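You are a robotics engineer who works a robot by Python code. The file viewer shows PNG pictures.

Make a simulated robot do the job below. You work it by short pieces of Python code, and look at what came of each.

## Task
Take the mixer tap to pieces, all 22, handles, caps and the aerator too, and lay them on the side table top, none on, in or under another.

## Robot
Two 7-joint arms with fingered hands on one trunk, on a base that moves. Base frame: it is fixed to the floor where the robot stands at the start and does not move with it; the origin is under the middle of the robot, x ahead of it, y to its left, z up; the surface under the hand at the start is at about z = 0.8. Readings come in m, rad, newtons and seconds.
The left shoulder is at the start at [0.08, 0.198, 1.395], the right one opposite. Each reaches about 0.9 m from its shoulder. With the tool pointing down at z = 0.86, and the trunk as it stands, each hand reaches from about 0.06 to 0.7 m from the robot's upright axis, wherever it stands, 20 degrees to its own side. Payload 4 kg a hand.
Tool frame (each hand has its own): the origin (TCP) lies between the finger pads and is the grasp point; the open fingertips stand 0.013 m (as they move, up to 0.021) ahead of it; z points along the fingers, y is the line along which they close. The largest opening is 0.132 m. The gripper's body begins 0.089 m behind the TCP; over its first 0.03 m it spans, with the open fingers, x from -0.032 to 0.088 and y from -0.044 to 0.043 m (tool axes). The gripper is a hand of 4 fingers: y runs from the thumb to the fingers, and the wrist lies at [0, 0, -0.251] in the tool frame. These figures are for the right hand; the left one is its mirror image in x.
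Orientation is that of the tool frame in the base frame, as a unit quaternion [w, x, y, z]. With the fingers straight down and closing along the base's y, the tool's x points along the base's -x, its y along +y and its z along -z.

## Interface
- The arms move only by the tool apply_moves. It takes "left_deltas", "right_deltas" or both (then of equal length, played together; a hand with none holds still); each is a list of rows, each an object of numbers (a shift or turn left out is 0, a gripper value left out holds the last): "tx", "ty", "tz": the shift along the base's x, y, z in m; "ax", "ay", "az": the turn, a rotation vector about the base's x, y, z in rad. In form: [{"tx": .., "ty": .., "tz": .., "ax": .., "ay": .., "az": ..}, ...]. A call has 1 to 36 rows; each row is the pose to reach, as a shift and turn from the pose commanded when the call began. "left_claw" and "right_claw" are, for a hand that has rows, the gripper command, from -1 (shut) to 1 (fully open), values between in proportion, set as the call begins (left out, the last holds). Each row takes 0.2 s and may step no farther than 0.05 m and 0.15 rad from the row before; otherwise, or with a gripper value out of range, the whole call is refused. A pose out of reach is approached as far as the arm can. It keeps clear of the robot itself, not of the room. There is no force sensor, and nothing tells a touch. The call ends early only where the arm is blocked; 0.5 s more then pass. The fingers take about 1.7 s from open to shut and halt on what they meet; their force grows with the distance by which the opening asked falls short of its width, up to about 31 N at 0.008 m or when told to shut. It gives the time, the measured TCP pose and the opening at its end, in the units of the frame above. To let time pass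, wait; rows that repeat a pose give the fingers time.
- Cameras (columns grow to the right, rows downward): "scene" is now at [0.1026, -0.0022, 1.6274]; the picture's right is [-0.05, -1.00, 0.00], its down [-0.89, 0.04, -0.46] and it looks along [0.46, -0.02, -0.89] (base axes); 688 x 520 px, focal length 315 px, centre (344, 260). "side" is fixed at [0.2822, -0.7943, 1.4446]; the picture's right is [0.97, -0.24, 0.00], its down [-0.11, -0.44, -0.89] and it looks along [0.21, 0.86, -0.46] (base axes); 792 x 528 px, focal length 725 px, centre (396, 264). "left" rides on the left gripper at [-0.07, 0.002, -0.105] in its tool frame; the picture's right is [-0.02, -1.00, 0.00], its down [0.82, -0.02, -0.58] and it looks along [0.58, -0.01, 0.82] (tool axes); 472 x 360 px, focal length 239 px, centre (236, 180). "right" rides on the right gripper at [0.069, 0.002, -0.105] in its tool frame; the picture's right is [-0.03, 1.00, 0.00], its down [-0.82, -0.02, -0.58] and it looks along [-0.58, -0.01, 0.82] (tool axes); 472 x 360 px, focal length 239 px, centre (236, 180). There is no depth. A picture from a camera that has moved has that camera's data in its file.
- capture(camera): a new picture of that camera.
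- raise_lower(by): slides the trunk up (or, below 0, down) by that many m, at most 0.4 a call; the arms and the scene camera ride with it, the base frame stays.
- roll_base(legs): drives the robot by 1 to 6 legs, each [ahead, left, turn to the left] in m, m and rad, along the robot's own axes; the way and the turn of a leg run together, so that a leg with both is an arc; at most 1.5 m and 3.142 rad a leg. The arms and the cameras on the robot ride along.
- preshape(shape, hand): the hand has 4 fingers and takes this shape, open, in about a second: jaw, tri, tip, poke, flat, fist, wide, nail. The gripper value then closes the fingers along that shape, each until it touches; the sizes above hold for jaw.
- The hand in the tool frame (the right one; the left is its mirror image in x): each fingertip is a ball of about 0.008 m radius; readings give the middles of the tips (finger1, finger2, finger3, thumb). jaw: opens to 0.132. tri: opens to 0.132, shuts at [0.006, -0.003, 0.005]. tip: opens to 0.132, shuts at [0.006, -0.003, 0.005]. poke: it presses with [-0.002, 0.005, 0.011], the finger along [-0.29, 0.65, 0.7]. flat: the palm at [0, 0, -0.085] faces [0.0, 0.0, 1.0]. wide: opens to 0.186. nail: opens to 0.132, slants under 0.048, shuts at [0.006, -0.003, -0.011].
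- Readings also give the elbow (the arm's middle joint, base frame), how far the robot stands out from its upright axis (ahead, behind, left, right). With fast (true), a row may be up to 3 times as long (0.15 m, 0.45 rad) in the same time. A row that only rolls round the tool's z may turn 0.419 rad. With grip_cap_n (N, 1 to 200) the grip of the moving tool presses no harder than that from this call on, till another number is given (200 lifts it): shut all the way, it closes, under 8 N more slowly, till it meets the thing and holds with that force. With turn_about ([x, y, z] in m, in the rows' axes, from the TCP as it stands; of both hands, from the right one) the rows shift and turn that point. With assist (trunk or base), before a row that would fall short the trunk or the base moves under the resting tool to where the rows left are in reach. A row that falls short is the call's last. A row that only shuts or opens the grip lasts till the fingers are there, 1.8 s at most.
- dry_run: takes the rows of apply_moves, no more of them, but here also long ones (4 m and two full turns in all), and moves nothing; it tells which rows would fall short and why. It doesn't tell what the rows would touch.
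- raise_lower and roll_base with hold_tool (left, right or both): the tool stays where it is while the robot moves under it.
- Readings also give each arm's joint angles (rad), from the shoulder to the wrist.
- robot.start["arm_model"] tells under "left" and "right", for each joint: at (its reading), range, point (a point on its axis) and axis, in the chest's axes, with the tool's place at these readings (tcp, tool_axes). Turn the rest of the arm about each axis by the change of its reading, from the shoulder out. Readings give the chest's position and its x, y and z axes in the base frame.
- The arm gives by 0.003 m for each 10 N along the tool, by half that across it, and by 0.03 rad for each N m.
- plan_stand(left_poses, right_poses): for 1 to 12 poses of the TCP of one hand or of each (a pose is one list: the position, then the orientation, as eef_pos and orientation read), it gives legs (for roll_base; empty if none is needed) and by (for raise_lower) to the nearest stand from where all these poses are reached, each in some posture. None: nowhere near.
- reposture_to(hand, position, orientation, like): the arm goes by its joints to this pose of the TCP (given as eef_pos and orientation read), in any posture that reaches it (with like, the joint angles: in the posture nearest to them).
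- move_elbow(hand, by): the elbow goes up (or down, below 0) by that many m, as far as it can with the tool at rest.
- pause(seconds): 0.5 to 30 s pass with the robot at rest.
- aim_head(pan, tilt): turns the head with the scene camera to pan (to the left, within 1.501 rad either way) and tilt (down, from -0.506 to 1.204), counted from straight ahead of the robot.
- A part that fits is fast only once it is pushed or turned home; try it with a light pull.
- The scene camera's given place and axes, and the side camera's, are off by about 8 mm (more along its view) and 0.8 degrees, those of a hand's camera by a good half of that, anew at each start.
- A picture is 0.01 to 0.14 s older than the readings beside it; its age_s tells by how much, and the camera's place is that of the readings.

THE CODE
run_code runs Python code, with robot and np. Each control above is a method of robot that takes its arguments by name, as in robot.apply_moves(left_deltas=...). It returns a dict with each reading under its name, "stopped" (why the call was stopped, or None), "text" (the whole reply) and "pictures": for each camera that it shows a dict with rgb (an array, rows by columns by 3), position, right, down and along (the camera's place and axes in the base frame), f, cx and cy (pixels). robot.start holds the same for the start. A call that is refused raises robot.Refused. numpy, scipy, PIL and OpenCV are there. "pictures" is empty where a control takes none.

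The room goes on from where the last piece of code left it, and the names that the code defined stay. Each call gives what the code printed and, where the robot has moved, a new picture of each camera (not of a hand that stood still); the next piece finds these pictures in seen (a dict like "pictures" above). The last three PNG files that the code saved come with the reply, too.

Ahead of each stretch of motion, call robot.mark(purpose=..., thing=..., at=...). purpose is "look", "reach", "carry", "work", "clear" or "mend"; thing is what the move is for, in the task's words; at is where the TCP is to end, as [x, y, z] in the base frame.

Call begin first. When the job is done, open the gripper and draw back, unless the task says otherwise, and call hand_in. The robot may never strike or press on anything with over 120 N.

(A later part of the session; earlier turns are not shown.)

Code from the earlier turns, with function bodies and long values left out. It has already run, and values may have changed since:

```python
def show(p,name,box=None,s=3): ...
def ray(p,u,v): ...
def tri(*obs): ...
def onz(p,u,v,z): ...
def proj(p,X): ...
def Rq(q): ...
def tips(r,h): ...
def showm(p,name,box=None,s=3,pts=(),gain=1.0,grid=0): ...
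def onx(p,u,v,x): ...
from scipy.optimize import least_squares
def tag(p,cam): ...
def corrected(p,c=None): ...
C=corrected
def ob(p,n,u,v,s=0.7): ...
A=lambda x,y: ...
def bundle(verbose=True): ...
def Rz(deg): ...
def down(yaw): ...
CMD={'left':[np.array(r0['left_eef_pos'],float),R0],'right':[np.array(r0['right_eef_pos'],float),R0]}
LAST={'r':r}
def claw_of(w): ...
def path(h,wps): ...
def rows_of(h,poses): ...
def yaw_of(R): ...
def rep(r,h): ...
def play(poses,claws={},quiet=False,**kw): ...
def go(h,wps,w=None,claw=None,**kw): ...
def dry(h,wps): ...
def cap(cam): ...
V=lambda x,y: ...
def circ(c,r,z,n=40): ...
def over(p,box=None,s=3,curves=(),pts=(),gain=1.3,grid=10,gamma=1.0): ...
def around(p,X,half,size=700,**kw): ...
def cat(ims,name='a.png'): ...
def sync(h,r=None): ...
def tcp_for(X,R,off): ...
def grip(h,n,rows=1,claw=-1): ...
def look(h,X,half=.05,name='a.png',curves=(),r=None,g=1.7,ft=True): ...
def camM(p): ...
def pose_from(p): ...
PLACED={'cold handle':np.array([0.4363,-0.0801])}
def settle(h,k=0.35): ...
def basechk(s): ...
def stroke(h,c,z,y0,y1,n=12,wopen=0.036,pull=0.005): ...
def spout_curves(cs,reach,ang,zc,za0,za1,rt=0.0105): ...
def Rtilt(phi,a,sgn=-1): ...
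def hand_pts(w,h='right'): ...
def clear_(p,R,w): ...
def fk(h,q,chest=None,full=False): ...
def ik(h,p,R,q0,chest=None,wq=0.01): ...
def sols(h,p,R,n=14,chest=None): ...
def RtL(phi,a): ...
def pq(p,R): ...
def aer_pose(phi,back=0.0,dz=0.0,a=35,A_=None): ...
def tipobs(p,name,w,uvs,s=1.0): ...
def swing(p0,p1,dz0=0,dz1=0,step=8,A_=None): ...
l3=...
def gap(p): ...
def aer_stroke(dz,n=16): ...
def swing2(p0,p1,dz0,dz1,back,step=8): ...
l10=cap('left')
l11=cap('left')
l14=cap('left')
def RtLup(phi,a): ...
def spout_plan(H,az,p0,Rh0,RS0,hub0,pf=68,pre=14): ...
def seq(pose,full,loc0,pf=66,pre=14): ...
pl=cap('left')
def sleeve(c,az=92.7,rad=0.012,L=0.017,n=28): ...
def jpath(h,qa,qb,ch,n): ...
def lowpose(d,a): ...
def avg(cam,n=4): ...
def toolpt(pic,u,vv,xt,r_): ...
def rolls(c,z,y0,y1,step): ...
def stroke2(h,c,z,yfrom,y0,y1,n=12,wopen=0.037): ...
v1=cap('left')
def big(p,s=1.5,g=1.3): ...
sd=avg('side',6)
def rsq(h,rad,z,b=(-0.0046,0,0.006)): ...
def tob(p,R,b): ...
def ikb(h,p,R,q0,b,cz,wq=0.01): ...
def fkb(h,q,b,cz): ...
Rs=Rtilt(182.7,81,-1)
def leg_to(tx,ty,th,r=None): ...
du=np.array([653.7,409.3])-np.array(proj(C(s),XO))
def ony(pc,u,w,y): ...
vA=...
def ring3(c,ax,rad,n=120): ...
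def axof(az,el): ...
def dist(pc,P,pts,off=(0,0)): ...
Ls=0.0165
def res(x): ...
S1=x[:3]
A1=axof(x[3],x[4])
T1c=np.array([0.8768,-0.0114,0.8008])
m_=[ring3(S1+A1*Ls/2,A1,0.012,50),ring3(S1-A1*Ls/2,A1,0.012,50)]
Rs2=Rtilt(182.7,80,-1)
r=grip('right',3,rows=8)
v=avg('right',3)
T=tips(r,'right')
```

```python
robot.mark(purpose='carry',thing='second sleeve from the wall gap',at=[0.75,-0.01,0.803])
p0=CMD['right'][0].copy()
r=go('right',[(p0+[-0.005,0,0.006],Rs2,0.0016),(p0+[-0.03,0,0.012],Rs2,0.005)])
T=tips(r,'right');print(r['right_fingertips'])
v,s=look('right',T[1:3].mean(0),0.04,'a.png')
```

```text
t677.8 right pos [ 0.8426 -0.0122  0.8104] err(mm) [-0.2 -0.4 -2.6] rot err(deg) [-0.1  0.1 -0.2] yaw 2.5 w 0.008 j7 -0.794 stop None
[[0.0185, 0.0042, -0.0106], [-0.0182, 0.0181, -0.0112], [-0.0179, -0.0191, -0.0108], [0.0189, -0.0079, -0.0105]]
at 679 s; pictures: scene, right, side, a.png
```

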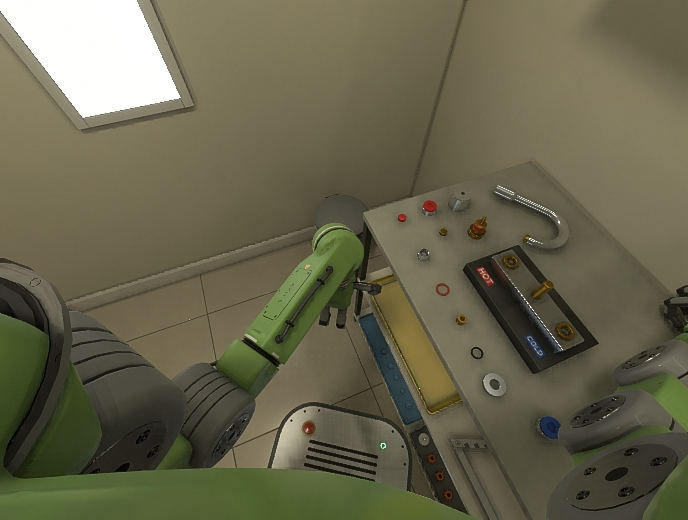

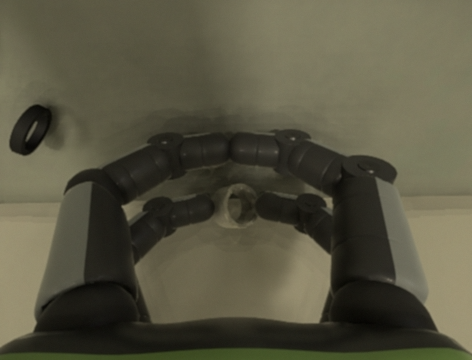

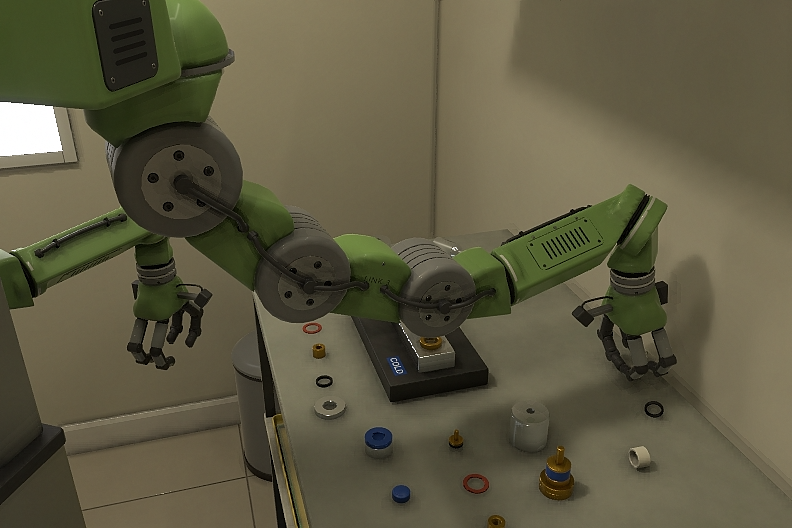

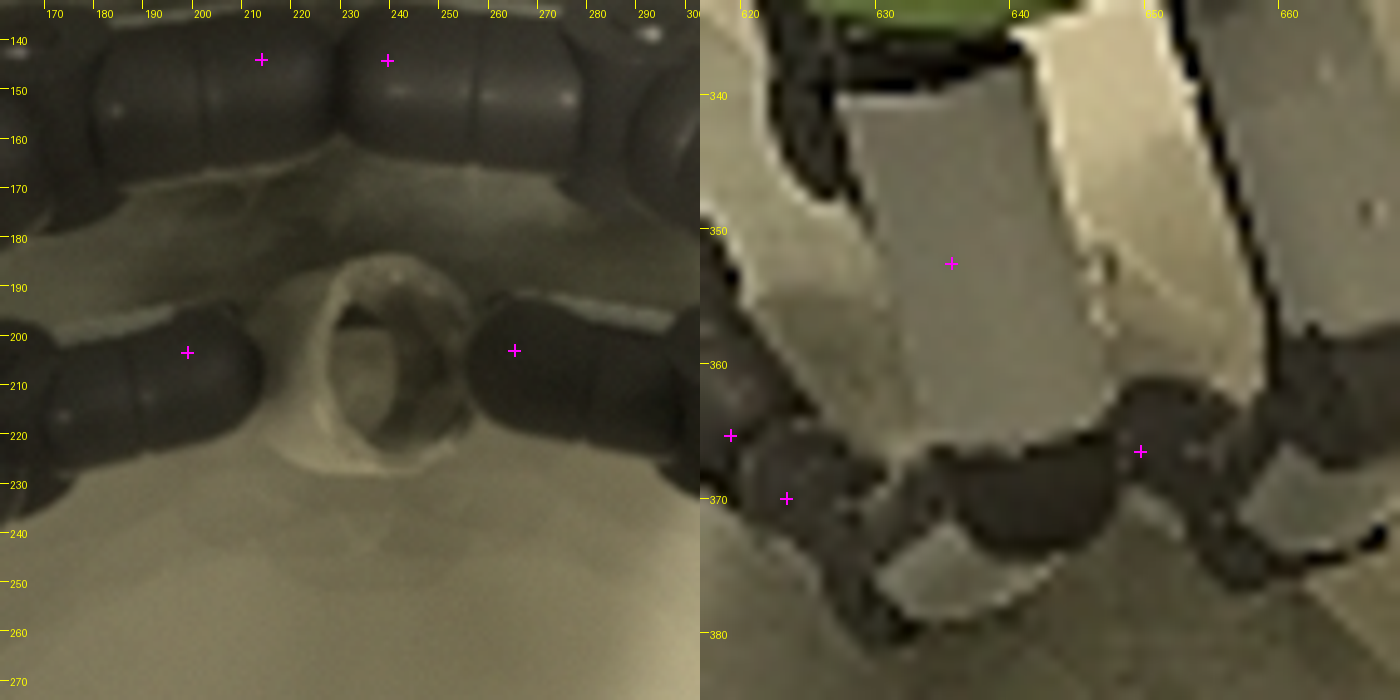

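```python
Rv=Rtilt(182.7,92,-1)
poses=path('right',[([0.80,-0.01,0.82],Rtilt(182.7,86,-1),0.015),([0.765,-0.008,0.815],Rv,0.012),([0.762,-0.008,0.8055],Rv,0.003)])
t=robot.dry_run(right_deltas=rows_of('right',poses))['text'];print(t)
if 'every row' in t:
    r=play({'right':poses})
    T=tips(r,'right');print(T.round(4),r['right_joint angles'],r['right_elbow'])
    v,s=look('right',T[1:3].mean(0),0.04,'a.png')
```

```text
every row is in reach
right fingertips at the last pose, as now bent (base frame): [[0.744, -0.005, 0.815], [0.779, 0.01, 0.814], [0.781, -0.026, 0.814], [0.743, -0.017, 0.815]]
t683.8 right pos [ 0.7607 -0.0078  0.8054] err(mm) [-1.3  0.2 -0.1] rot err(deg) [ 0.1 -0.3  0.3] yaw 3.0 w 0.0079 j7 -0.534 stop None
[[ 0.7423 -0.0046  0.8166]
 [ 0.7779  0.0107  0.8171]
 [ 0.7795 -0.026   0.8167]
 [ 0.7426 -0.0167  0.8165]] [0.838, 0.506, 0.485, 0.845, 0.897, -2.377, -0.534] [0.4704, -0.0676, 1.0095]
at 685 s; pictures: scene, right, side, a.png
```

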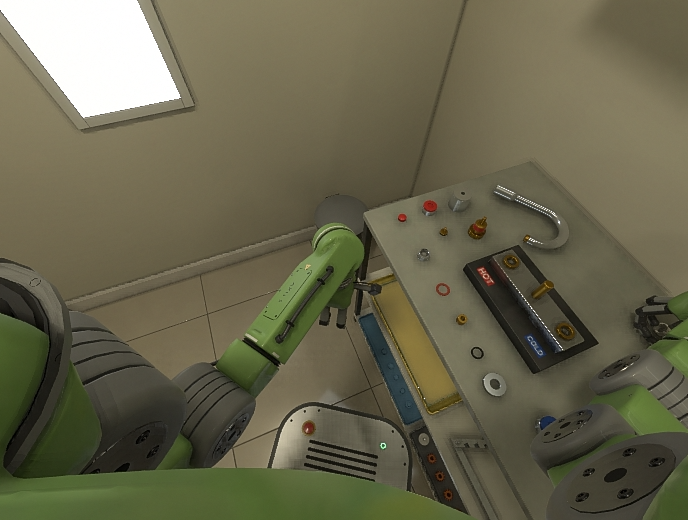

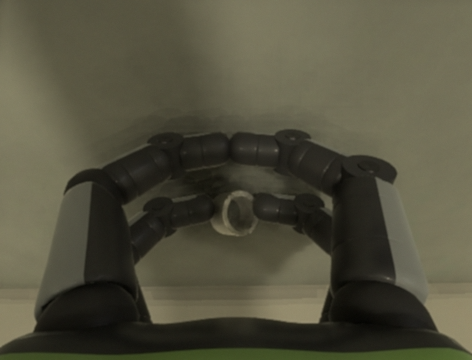

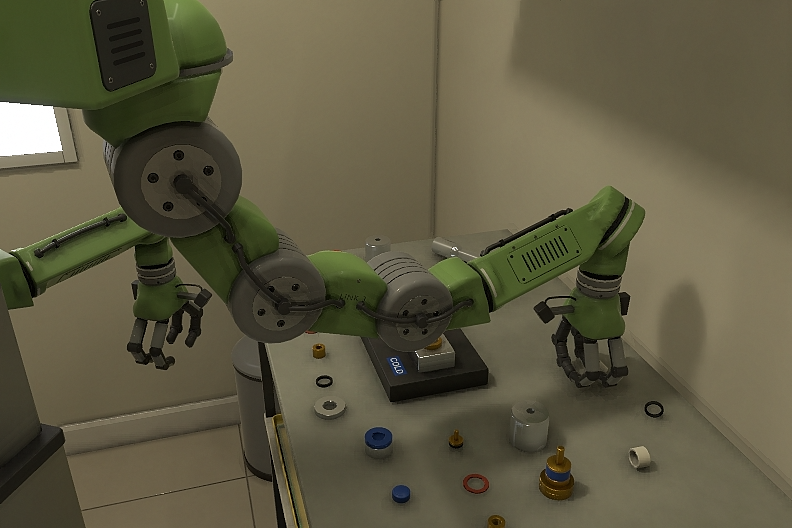

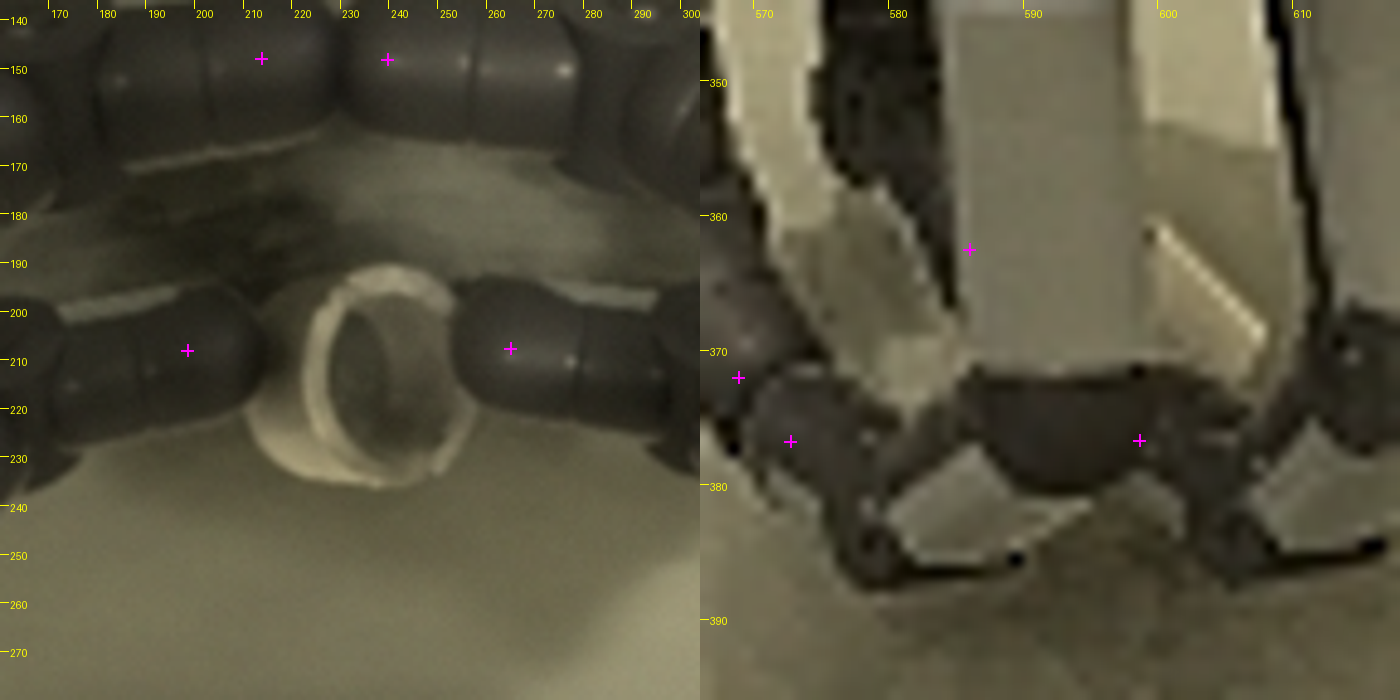

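```python
robot.mark(purpose='clear',thing='second sleeve',at=[0.762,-0.008,0.84])
r=play({'right':[tuple(CMD['right'])]*2},{'right':claw_of(0.044)})
T=tips(r,'right')
v,s=look('right',T[1:3].mean(0),0.06,'a.png')
```

```text
t687.0 right pos [ 0.7615 -0.0084  0.8039] err(mm) [-0.5 -0.4 -1.6] rot err(deg) [-0.1  0.1  0.2] yaw 2.9 w 0.0422 j7 -0.534 stop None
at 687 s; pictures: scene, right, side, a.png
```

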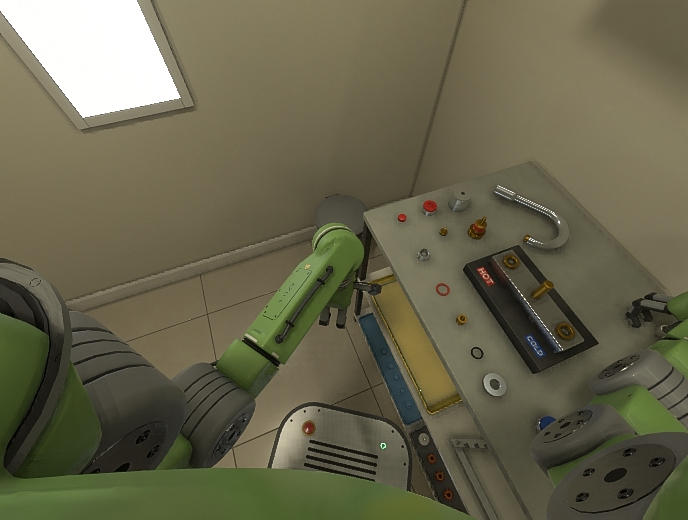

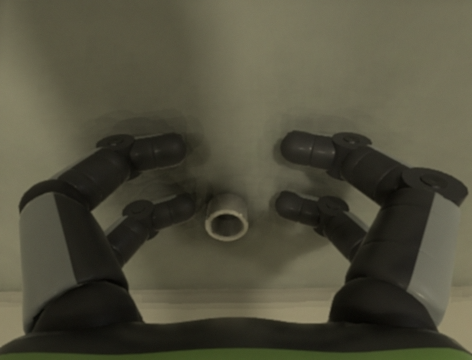

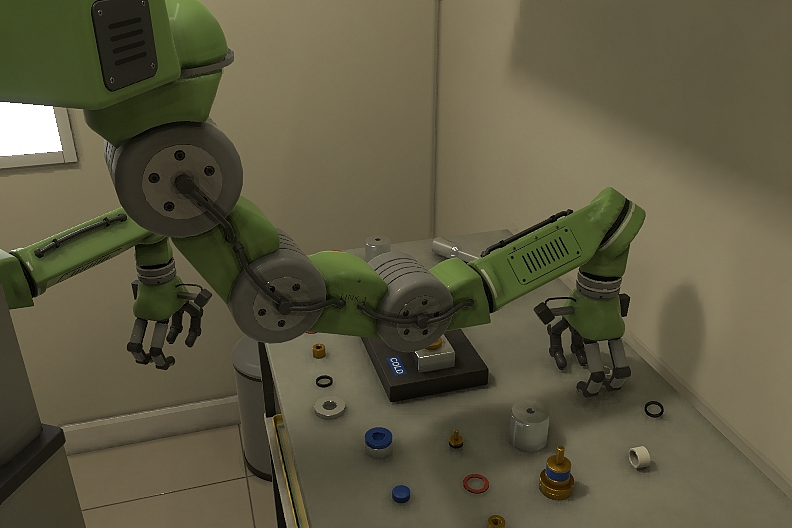

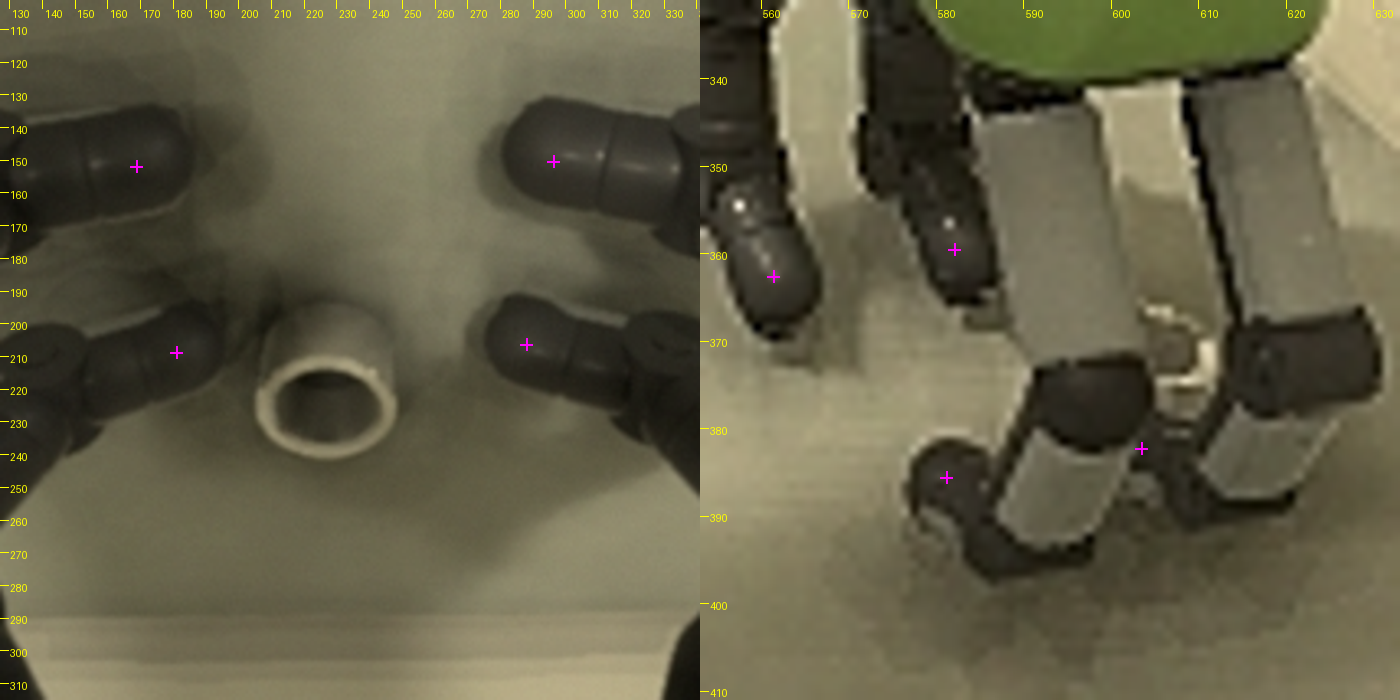

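```python
PLACED['sleeve 1']=tuple(onz(C(v),227,225.5,0.8165)[:2].round(4));print(PLACED['sleeve 1'])
s=avg('side',4)
ptsA=[(88,78),(96,80),(100,90),(96,104),(87,113),(80,113),(76,106),(80,90)]
def res(x):
    ax=axof(x[2],0);c=np.array([x[0],x[1],0.812])
    P=np.r_[ring3(c+ax*0.002,ax,0.012,300),ring3(c-ax*0.002,ax,0.012,300)]
    return np.r_[dist(C(s),ring3(c,ax,0.0107,300),[(645.7,408.5),(662,410.5),(653,402.3),(655,416),(648,404),(660,414.5),(659.5,404.5),(648.5,414)],du)]
so=least_squares(res,[0.818,-0.106,np.radians(55)],x_scale=[.001,.001,.1],diff_step=1e-4);print(so.x[:2],np.degrees(so.x[2]))
cO=np.array([0.8182,-0.1064,0.812])
ims=[]
for az in (45,55,65):
    ax=axof(np.radians(az),0)
    ims.append(around(vA,cO,0.022,size=500,gain=1.8,curves=[ring3(cO+ax*0.002,ax,0.012,40),ring3(cO-ax*0.002,ax,0.012,40)]))
cat(ims,'a.png')
```

```text
(np.float64(0.7916), np.float64(-0.0111))
[ 0.8185261  -0.10634092] 53.25000510982329
at 687 s; pictures: a.png
```

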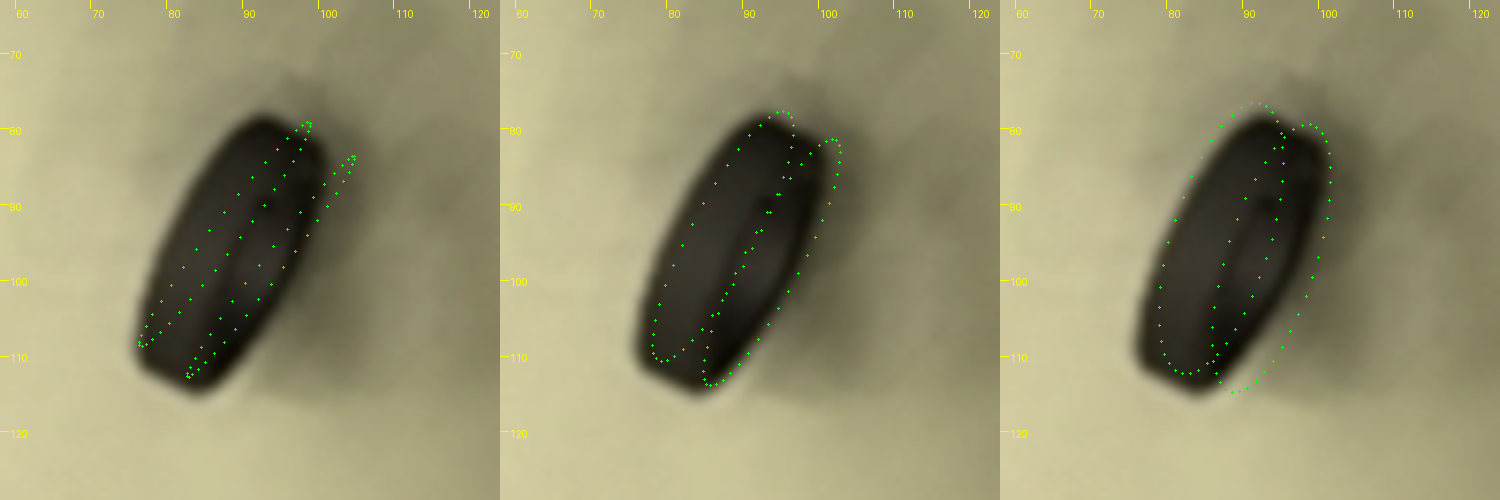

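```python
dO=np.array([np.cos(np.radians(56)),np.sin(np.radians(56)),0]);Ro=down(56)
r=go('right',[([0.762,-0.008,0.835],Rv,0.012)],quiet=True)
robot.mark(purpose='mend',thing='O-ring standing on edge',at=list((cO-0.016*dO)[:2])+[0.8105])
st=cO-0.038*dO
poses=path('right',[([0.778,-0.085,0.848],down(35),0.025),([st[0],st[1],0.836],Ro,0.025),([st[0],st[1],0.8105],Ro,0.009)])
t=robot.dry_run(right_deltas=rows_of('right',poses))['text'];print(len(poses),t)
if 'every row' in t:
    r=play({'right':poses},{'right':claw_of(0.002)})
    T=tips(r,'right');print(T.round(4),r['right_joint angles'],r['right_elbow'])
    v,s=look('right',cO,0.04,'a.png',curves=[ring3(cO+dO*0.0024,dO,0.012,40),ring3(cO-dO*0.0024,dO,0.012,40)])
```

```text
10 every row is in reach
right fingertips at the last pose, as now bent (base frame): [[0.761, -0.136, 0.82], [0.781, -0.107, 0.82], [0.831, -0.14, 0.82], [0.811, -0.171, 0.82]]
t690.5 right pos [ 0.7974 -0.1393  0.8097] err(mm) [ 0.4 -1.4 -0.8] rot err(deg) [ 0.1 -0.1 -0.1] yaw 55.9 w 0.0001 j7 -1.721 stop None
[[ 0.7834 -0.1511  0.8206]
 [ 0.8023 -0.121   0.8191]
 [ 0.8129 -0.1274  0.8197]
 [ 0.7929 -0.1598  0.8207]] [1.079, 0.677, 0.236, 0.942, 0.876, -2.349, -1.721] [0.4944, -0.1246, 1.0139]
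at 690 s; pictures: scene, right, side, a.png
```

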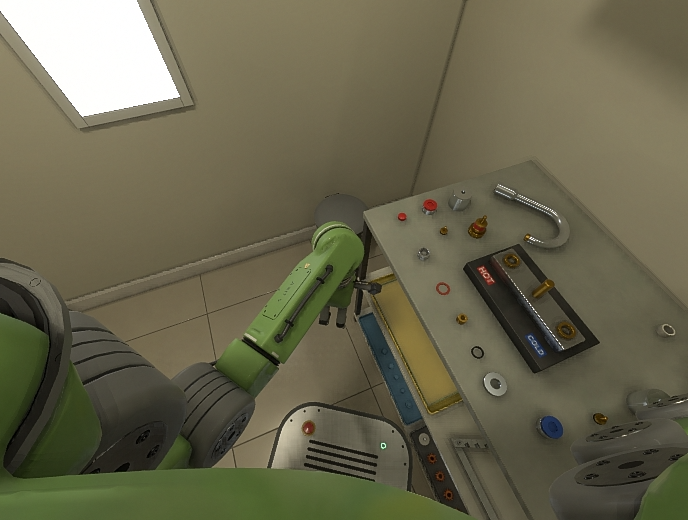

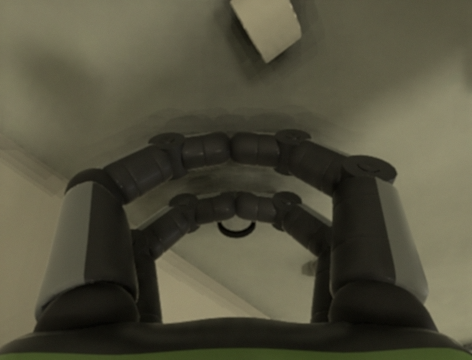

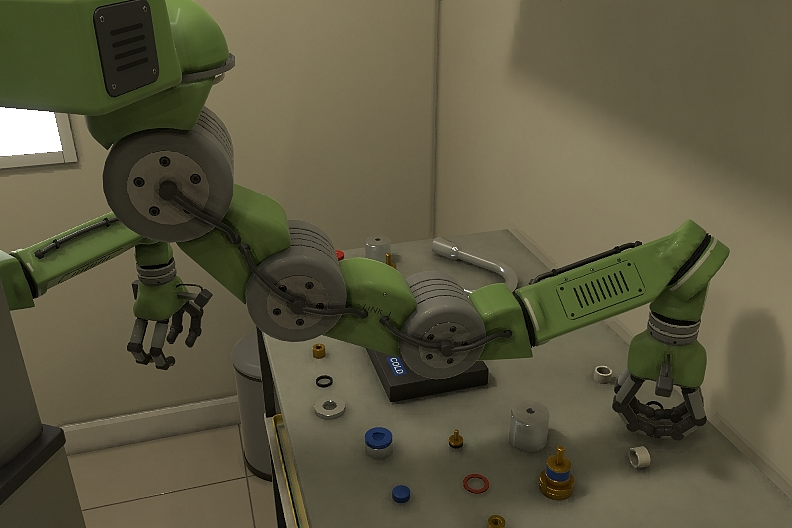

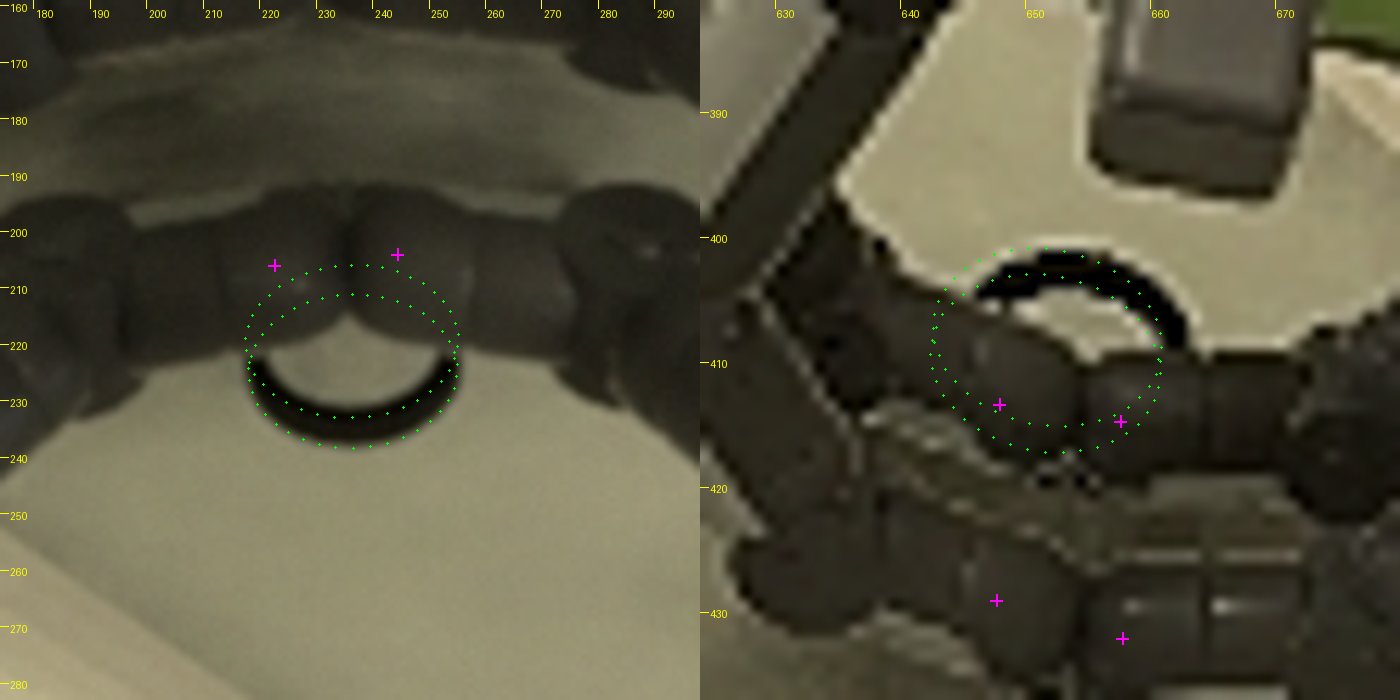

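```python
e=cO-0.0205*dO
r=go('right',[([e[0],e[1],0.811],Ro,0.003)],quiet=True)
robot.mark(purpose='clear',thing='O-ring',at=[0.79,-0.10,0.88])
r=go('right',[([e[0]-0.004,e[1]-0.004,0.835],Ro,0.012),([0.79,-0.11,0.875],Ro,0.025)],w=0.046)
v,s=look('right',cO+0.014*dO-[0,0,0.01],0.05,'a.png')
```

```text
t693.5 right pos [ 0.7902 -0.1092  0.874 ] err(mm) [ 0.2  0.8 -1. ] rot err(deg) [-0.1 -0.2 -0.1] yaw 55.9 w 0.0476 j7 -1.443 stop None
at 693 s; pictures: scene, right, side, a.png
```

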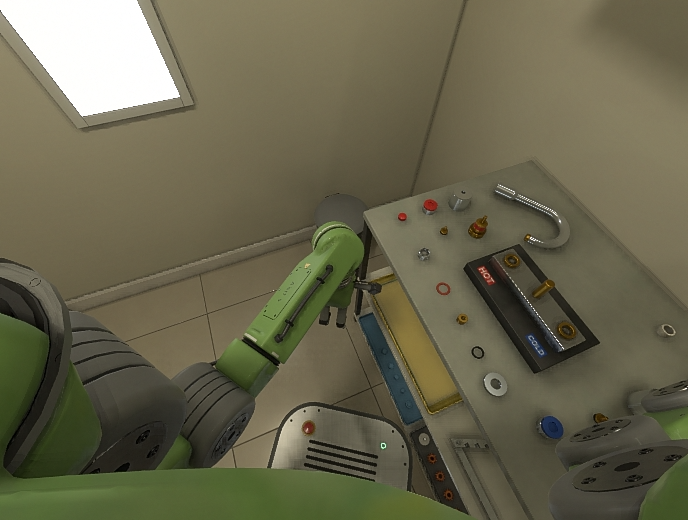

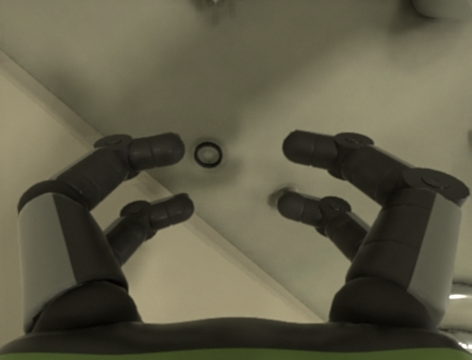

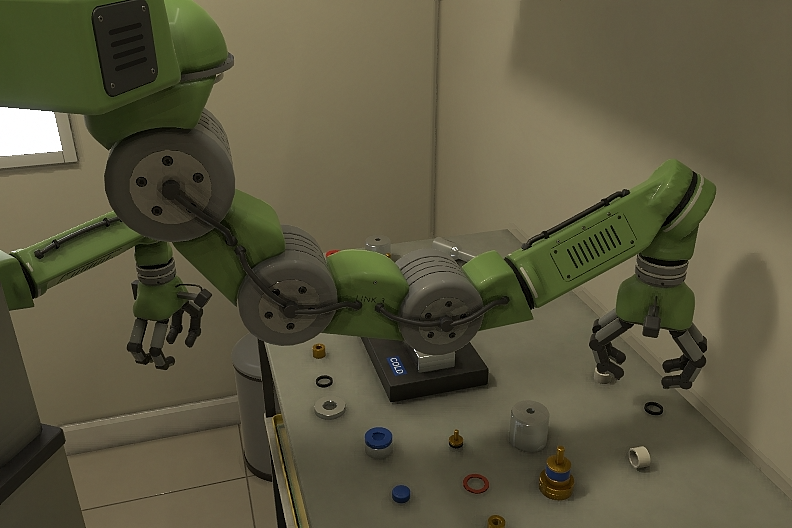

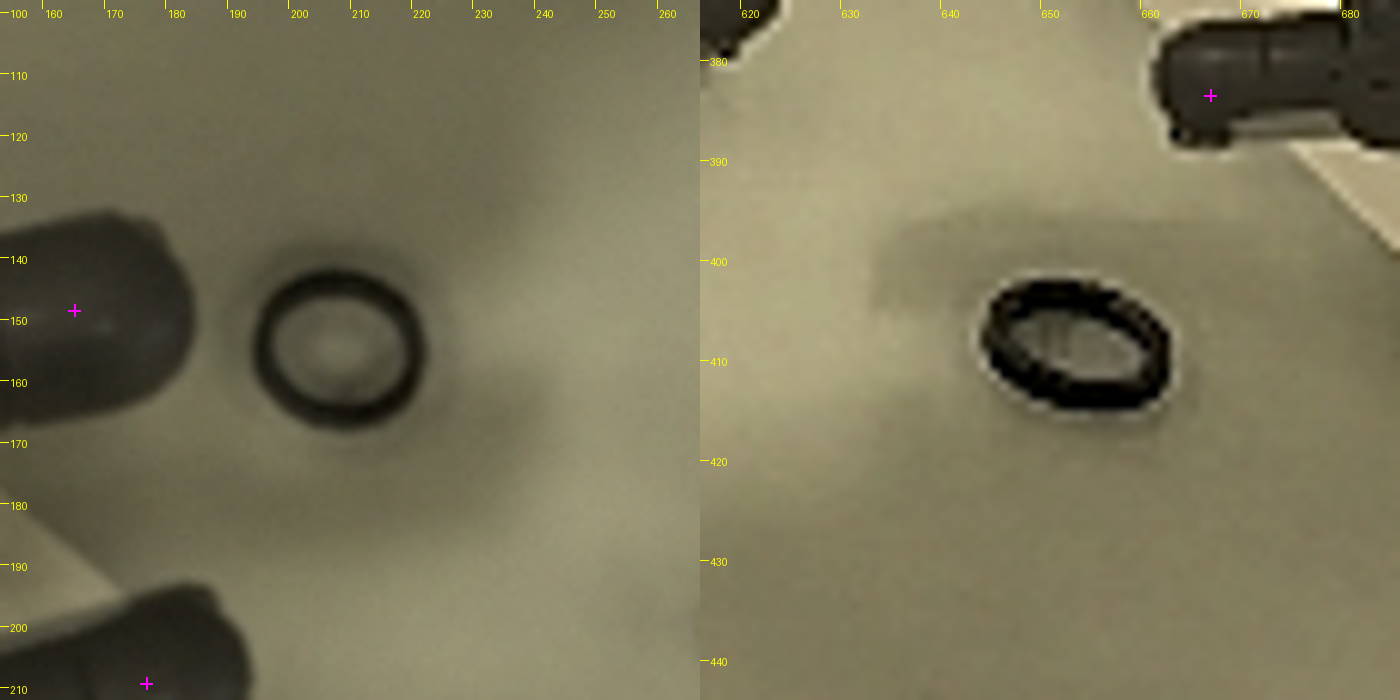

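```python
PLACED['O-ring A']=tuple(onz(C(v),208,155,0.8025)[:2].round(4));print(PLACED['O-ring A'])
sc=avg('scene',8)
XA=np.array([0.39,0.33,0.815])
ims=[around(sc,XA,0.025,size=500,gain=1.3),around(sd,XA,0.025,size=500,gain=1.5),around(l14,XA,0.022,size=500,gain=1.6)]
cat(ims,'a.png')
cat([big(pl,1.6,1.4),big(v1,1.6,1.6)],'b.png')
cat([over(l11,(180,100,270,230),6,gain=1.3),over(l10,(180,100,270,230),6,gain=1.3),over(l3,(160,90,290,230),5.5,gain=1.3)],'c.png')
```

```text
(np.float64(0.8274), np.float64(-0.0963))
at 693 s; pictures: a.png, b.png, c.png
```

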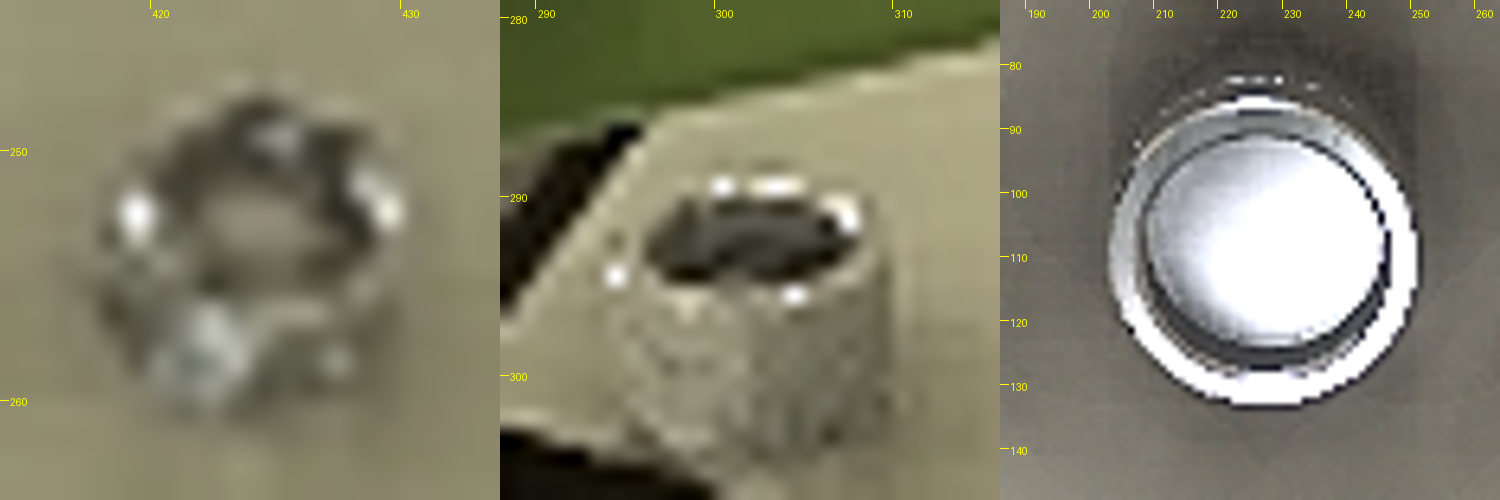

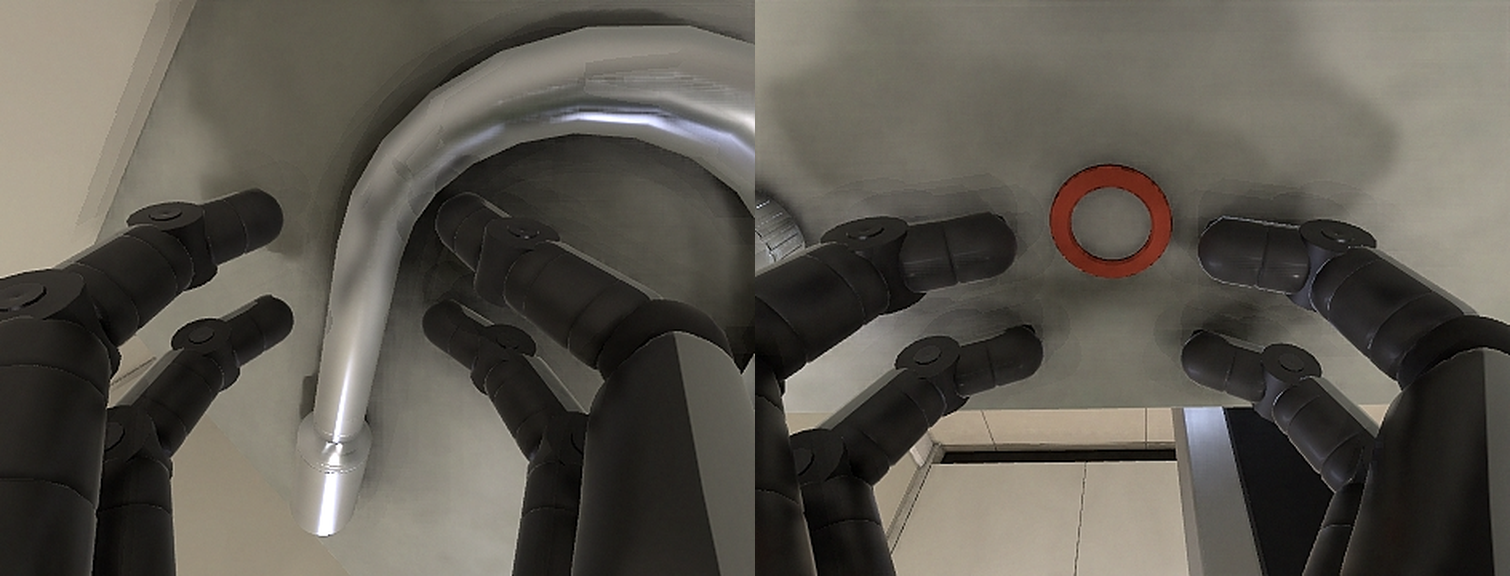

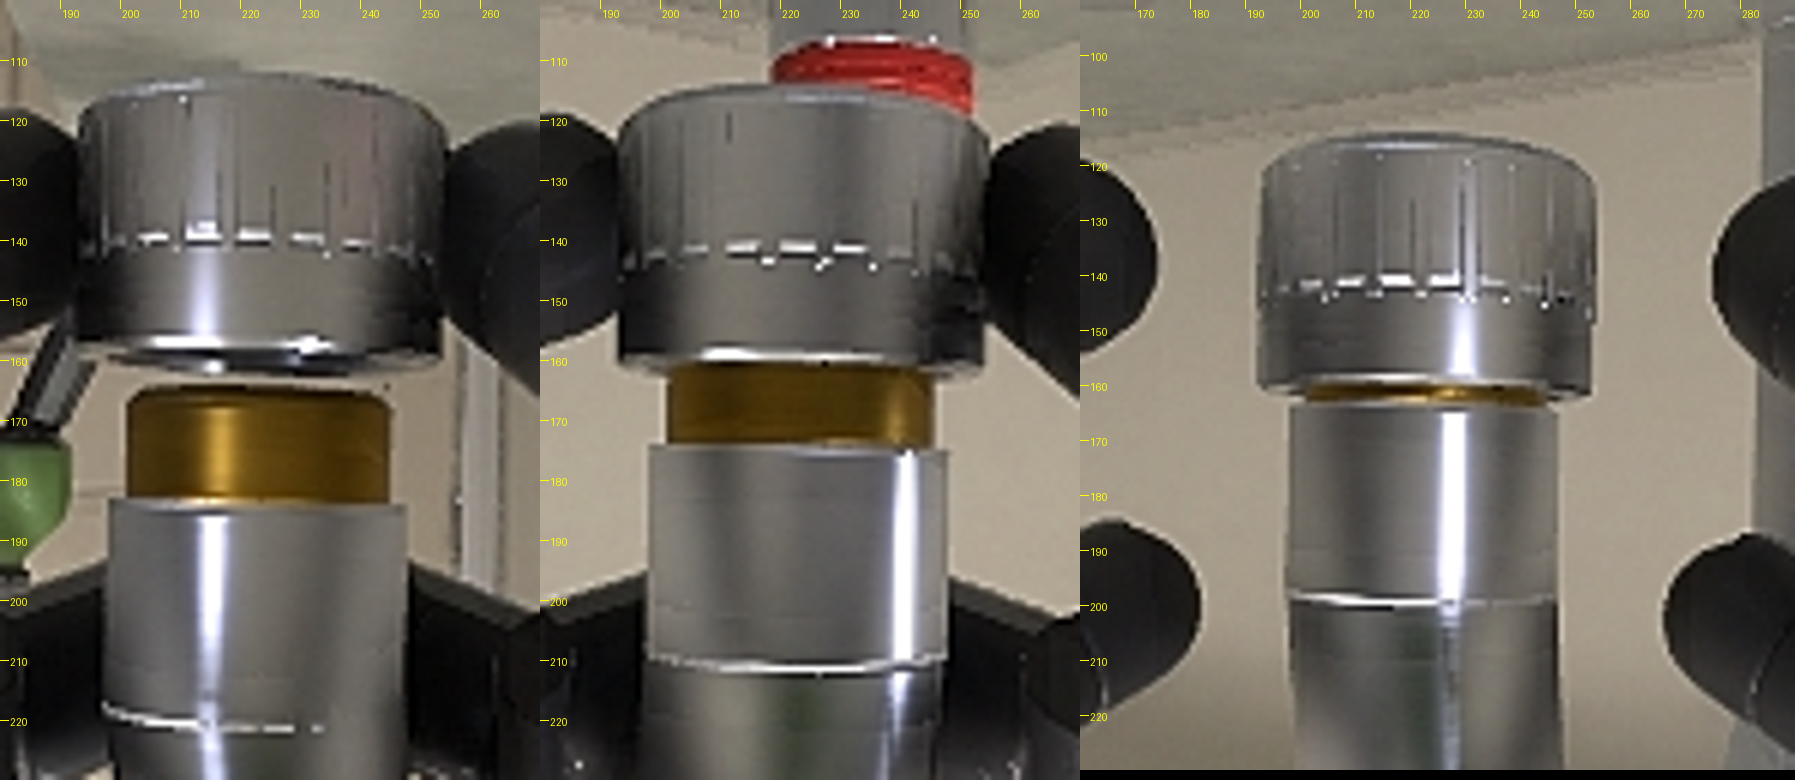

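```python
robot.mark(purpose='look',thing='22nd piece: behind the plate and in the hub of the spout',at=[0.603,0.546,0.82])
r=robot.raise_lower(by=0.11);LAST['r']=r;sync('left');sync('right')
print(r['right_eef_pos'],r['chest position'])
poses=path('right',[([0.665,0.02,0.95],down(85),0.04)])
t=robot.dry_run(right_deltas=rows_of('right',poses))['text'];print(len(poses),t)
if 'every row' in t:
    r=play({'right':poses})
    vB=avg('right',6)
    big(vB,3,2.2).save('a.png')
```

```text
[0.7906, -0.1086, 0.9849] [0.0237, -0.0799, 1.3237]
5 every row is in reach
right fingertips at the last pose, as now bent (base frame): [[0.631, 0.005, 0.959], [0.634, 0.04, 0.959], [0.696, 0.035, 0.96], [0.693, -0.002, 0.959]]
t697.3 right pos [0.663  0.0196 0.9508] err(mm) [-2.  -0.4  0.8] rot err(deg) [ 0.1 -0.1  0.1] yaw 85.1 w 0.0476 j7 -1.581 stop None
at 697 s; pictures: scene, right, left, side, a.png
```

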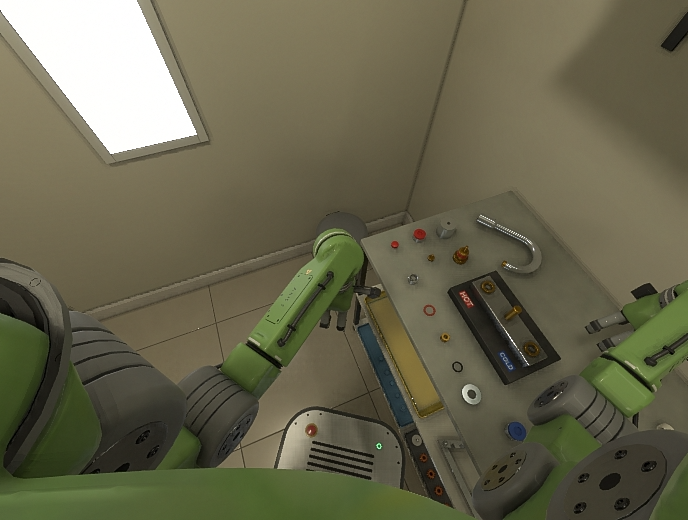

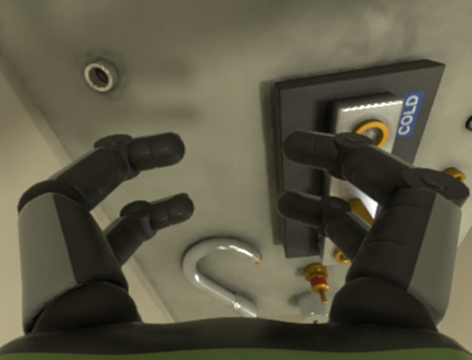

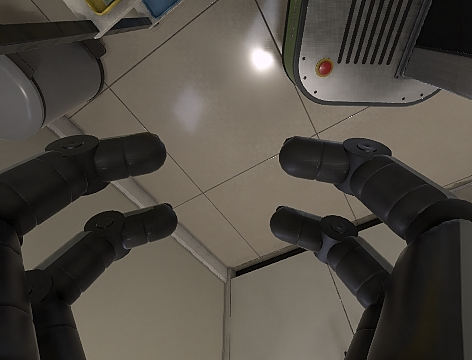

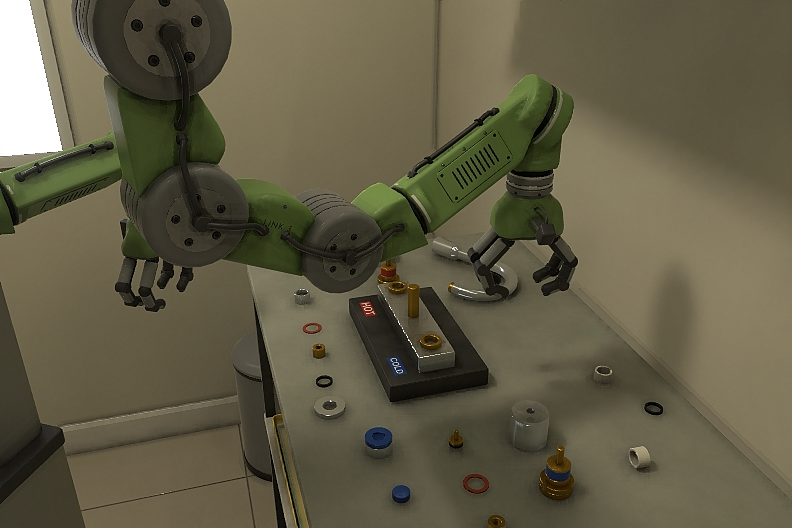

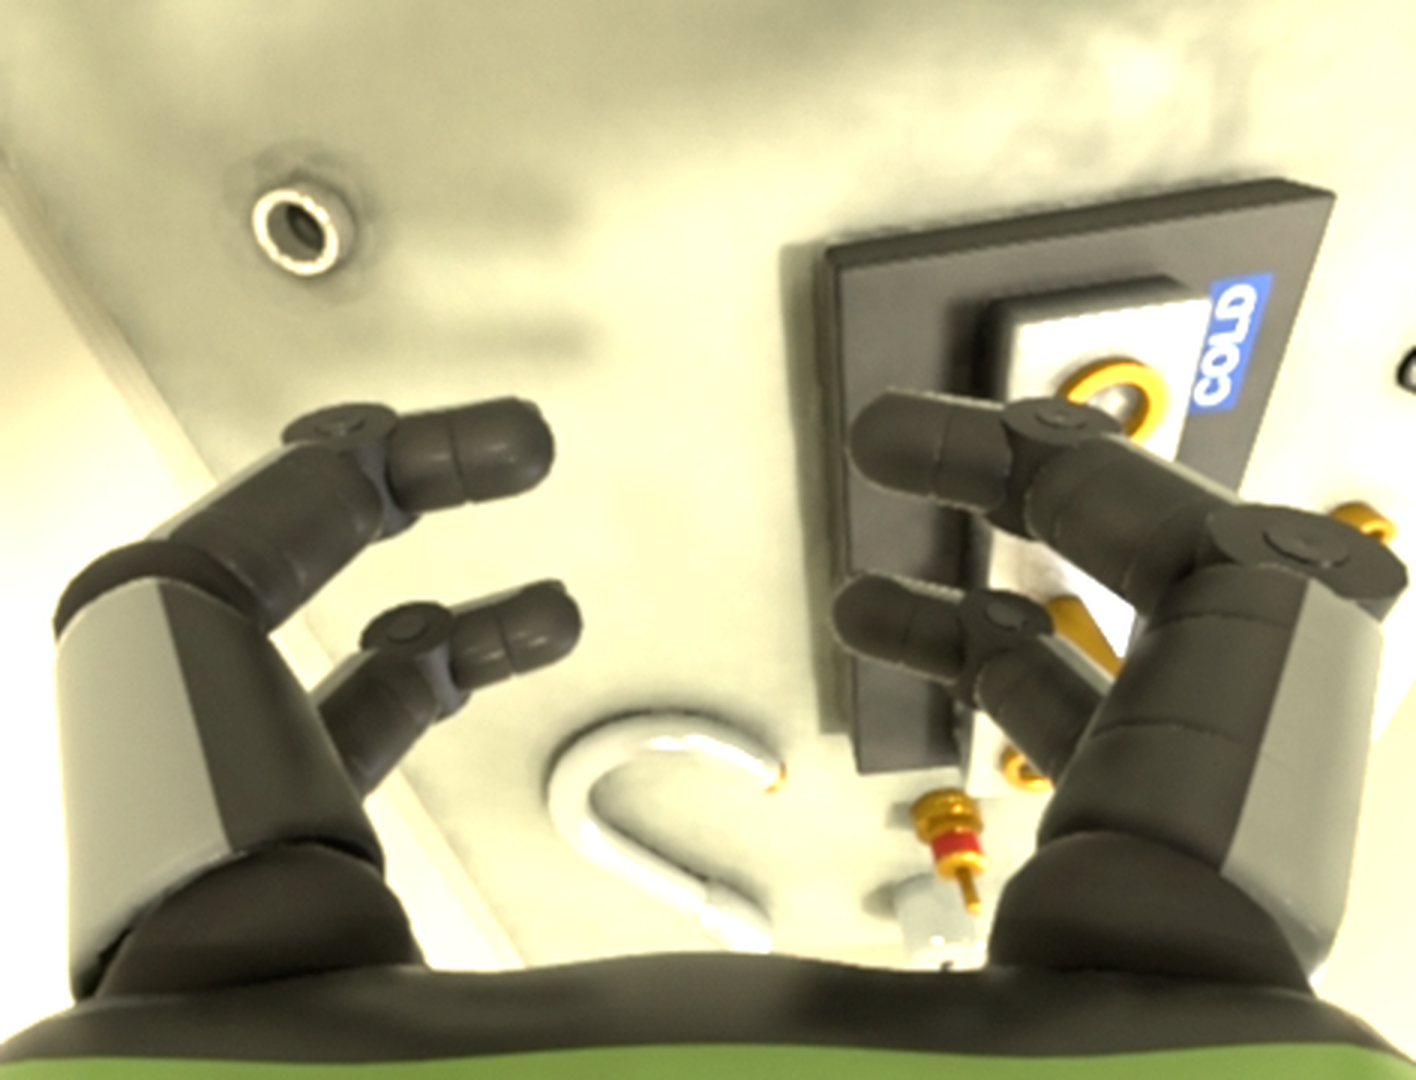

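```python
lg=leg_to(0.005,0.215,1.032);print(lg)
r=robot.roll_base(legs=[lg]);LAST['r']=r;sync('left');sync('right')
print(r['stopped'],r['robot x, y, heading'],r['right_eef_pos'],r['right_elbow'],r['chest position'])
vC=avg('right',4);sc=avg('scene',4)
cat([big(vC,1.8,1.6),around(sc,[0.68,0.46,0.816],0.09,size=650,gain=1.4)],'a.png')
```

```text
[0.24111847483399668, 0.16359578568449518, 0.0]
None [0.0069, 0.2102, 1.031] [0.6473, 0.3135, 0.9518] [0.3675, 0.2233, 1.1013] [0.0078, 0.2121, 1.3478]
at 700 s; pictures: scene, right, left, side, a.png
```

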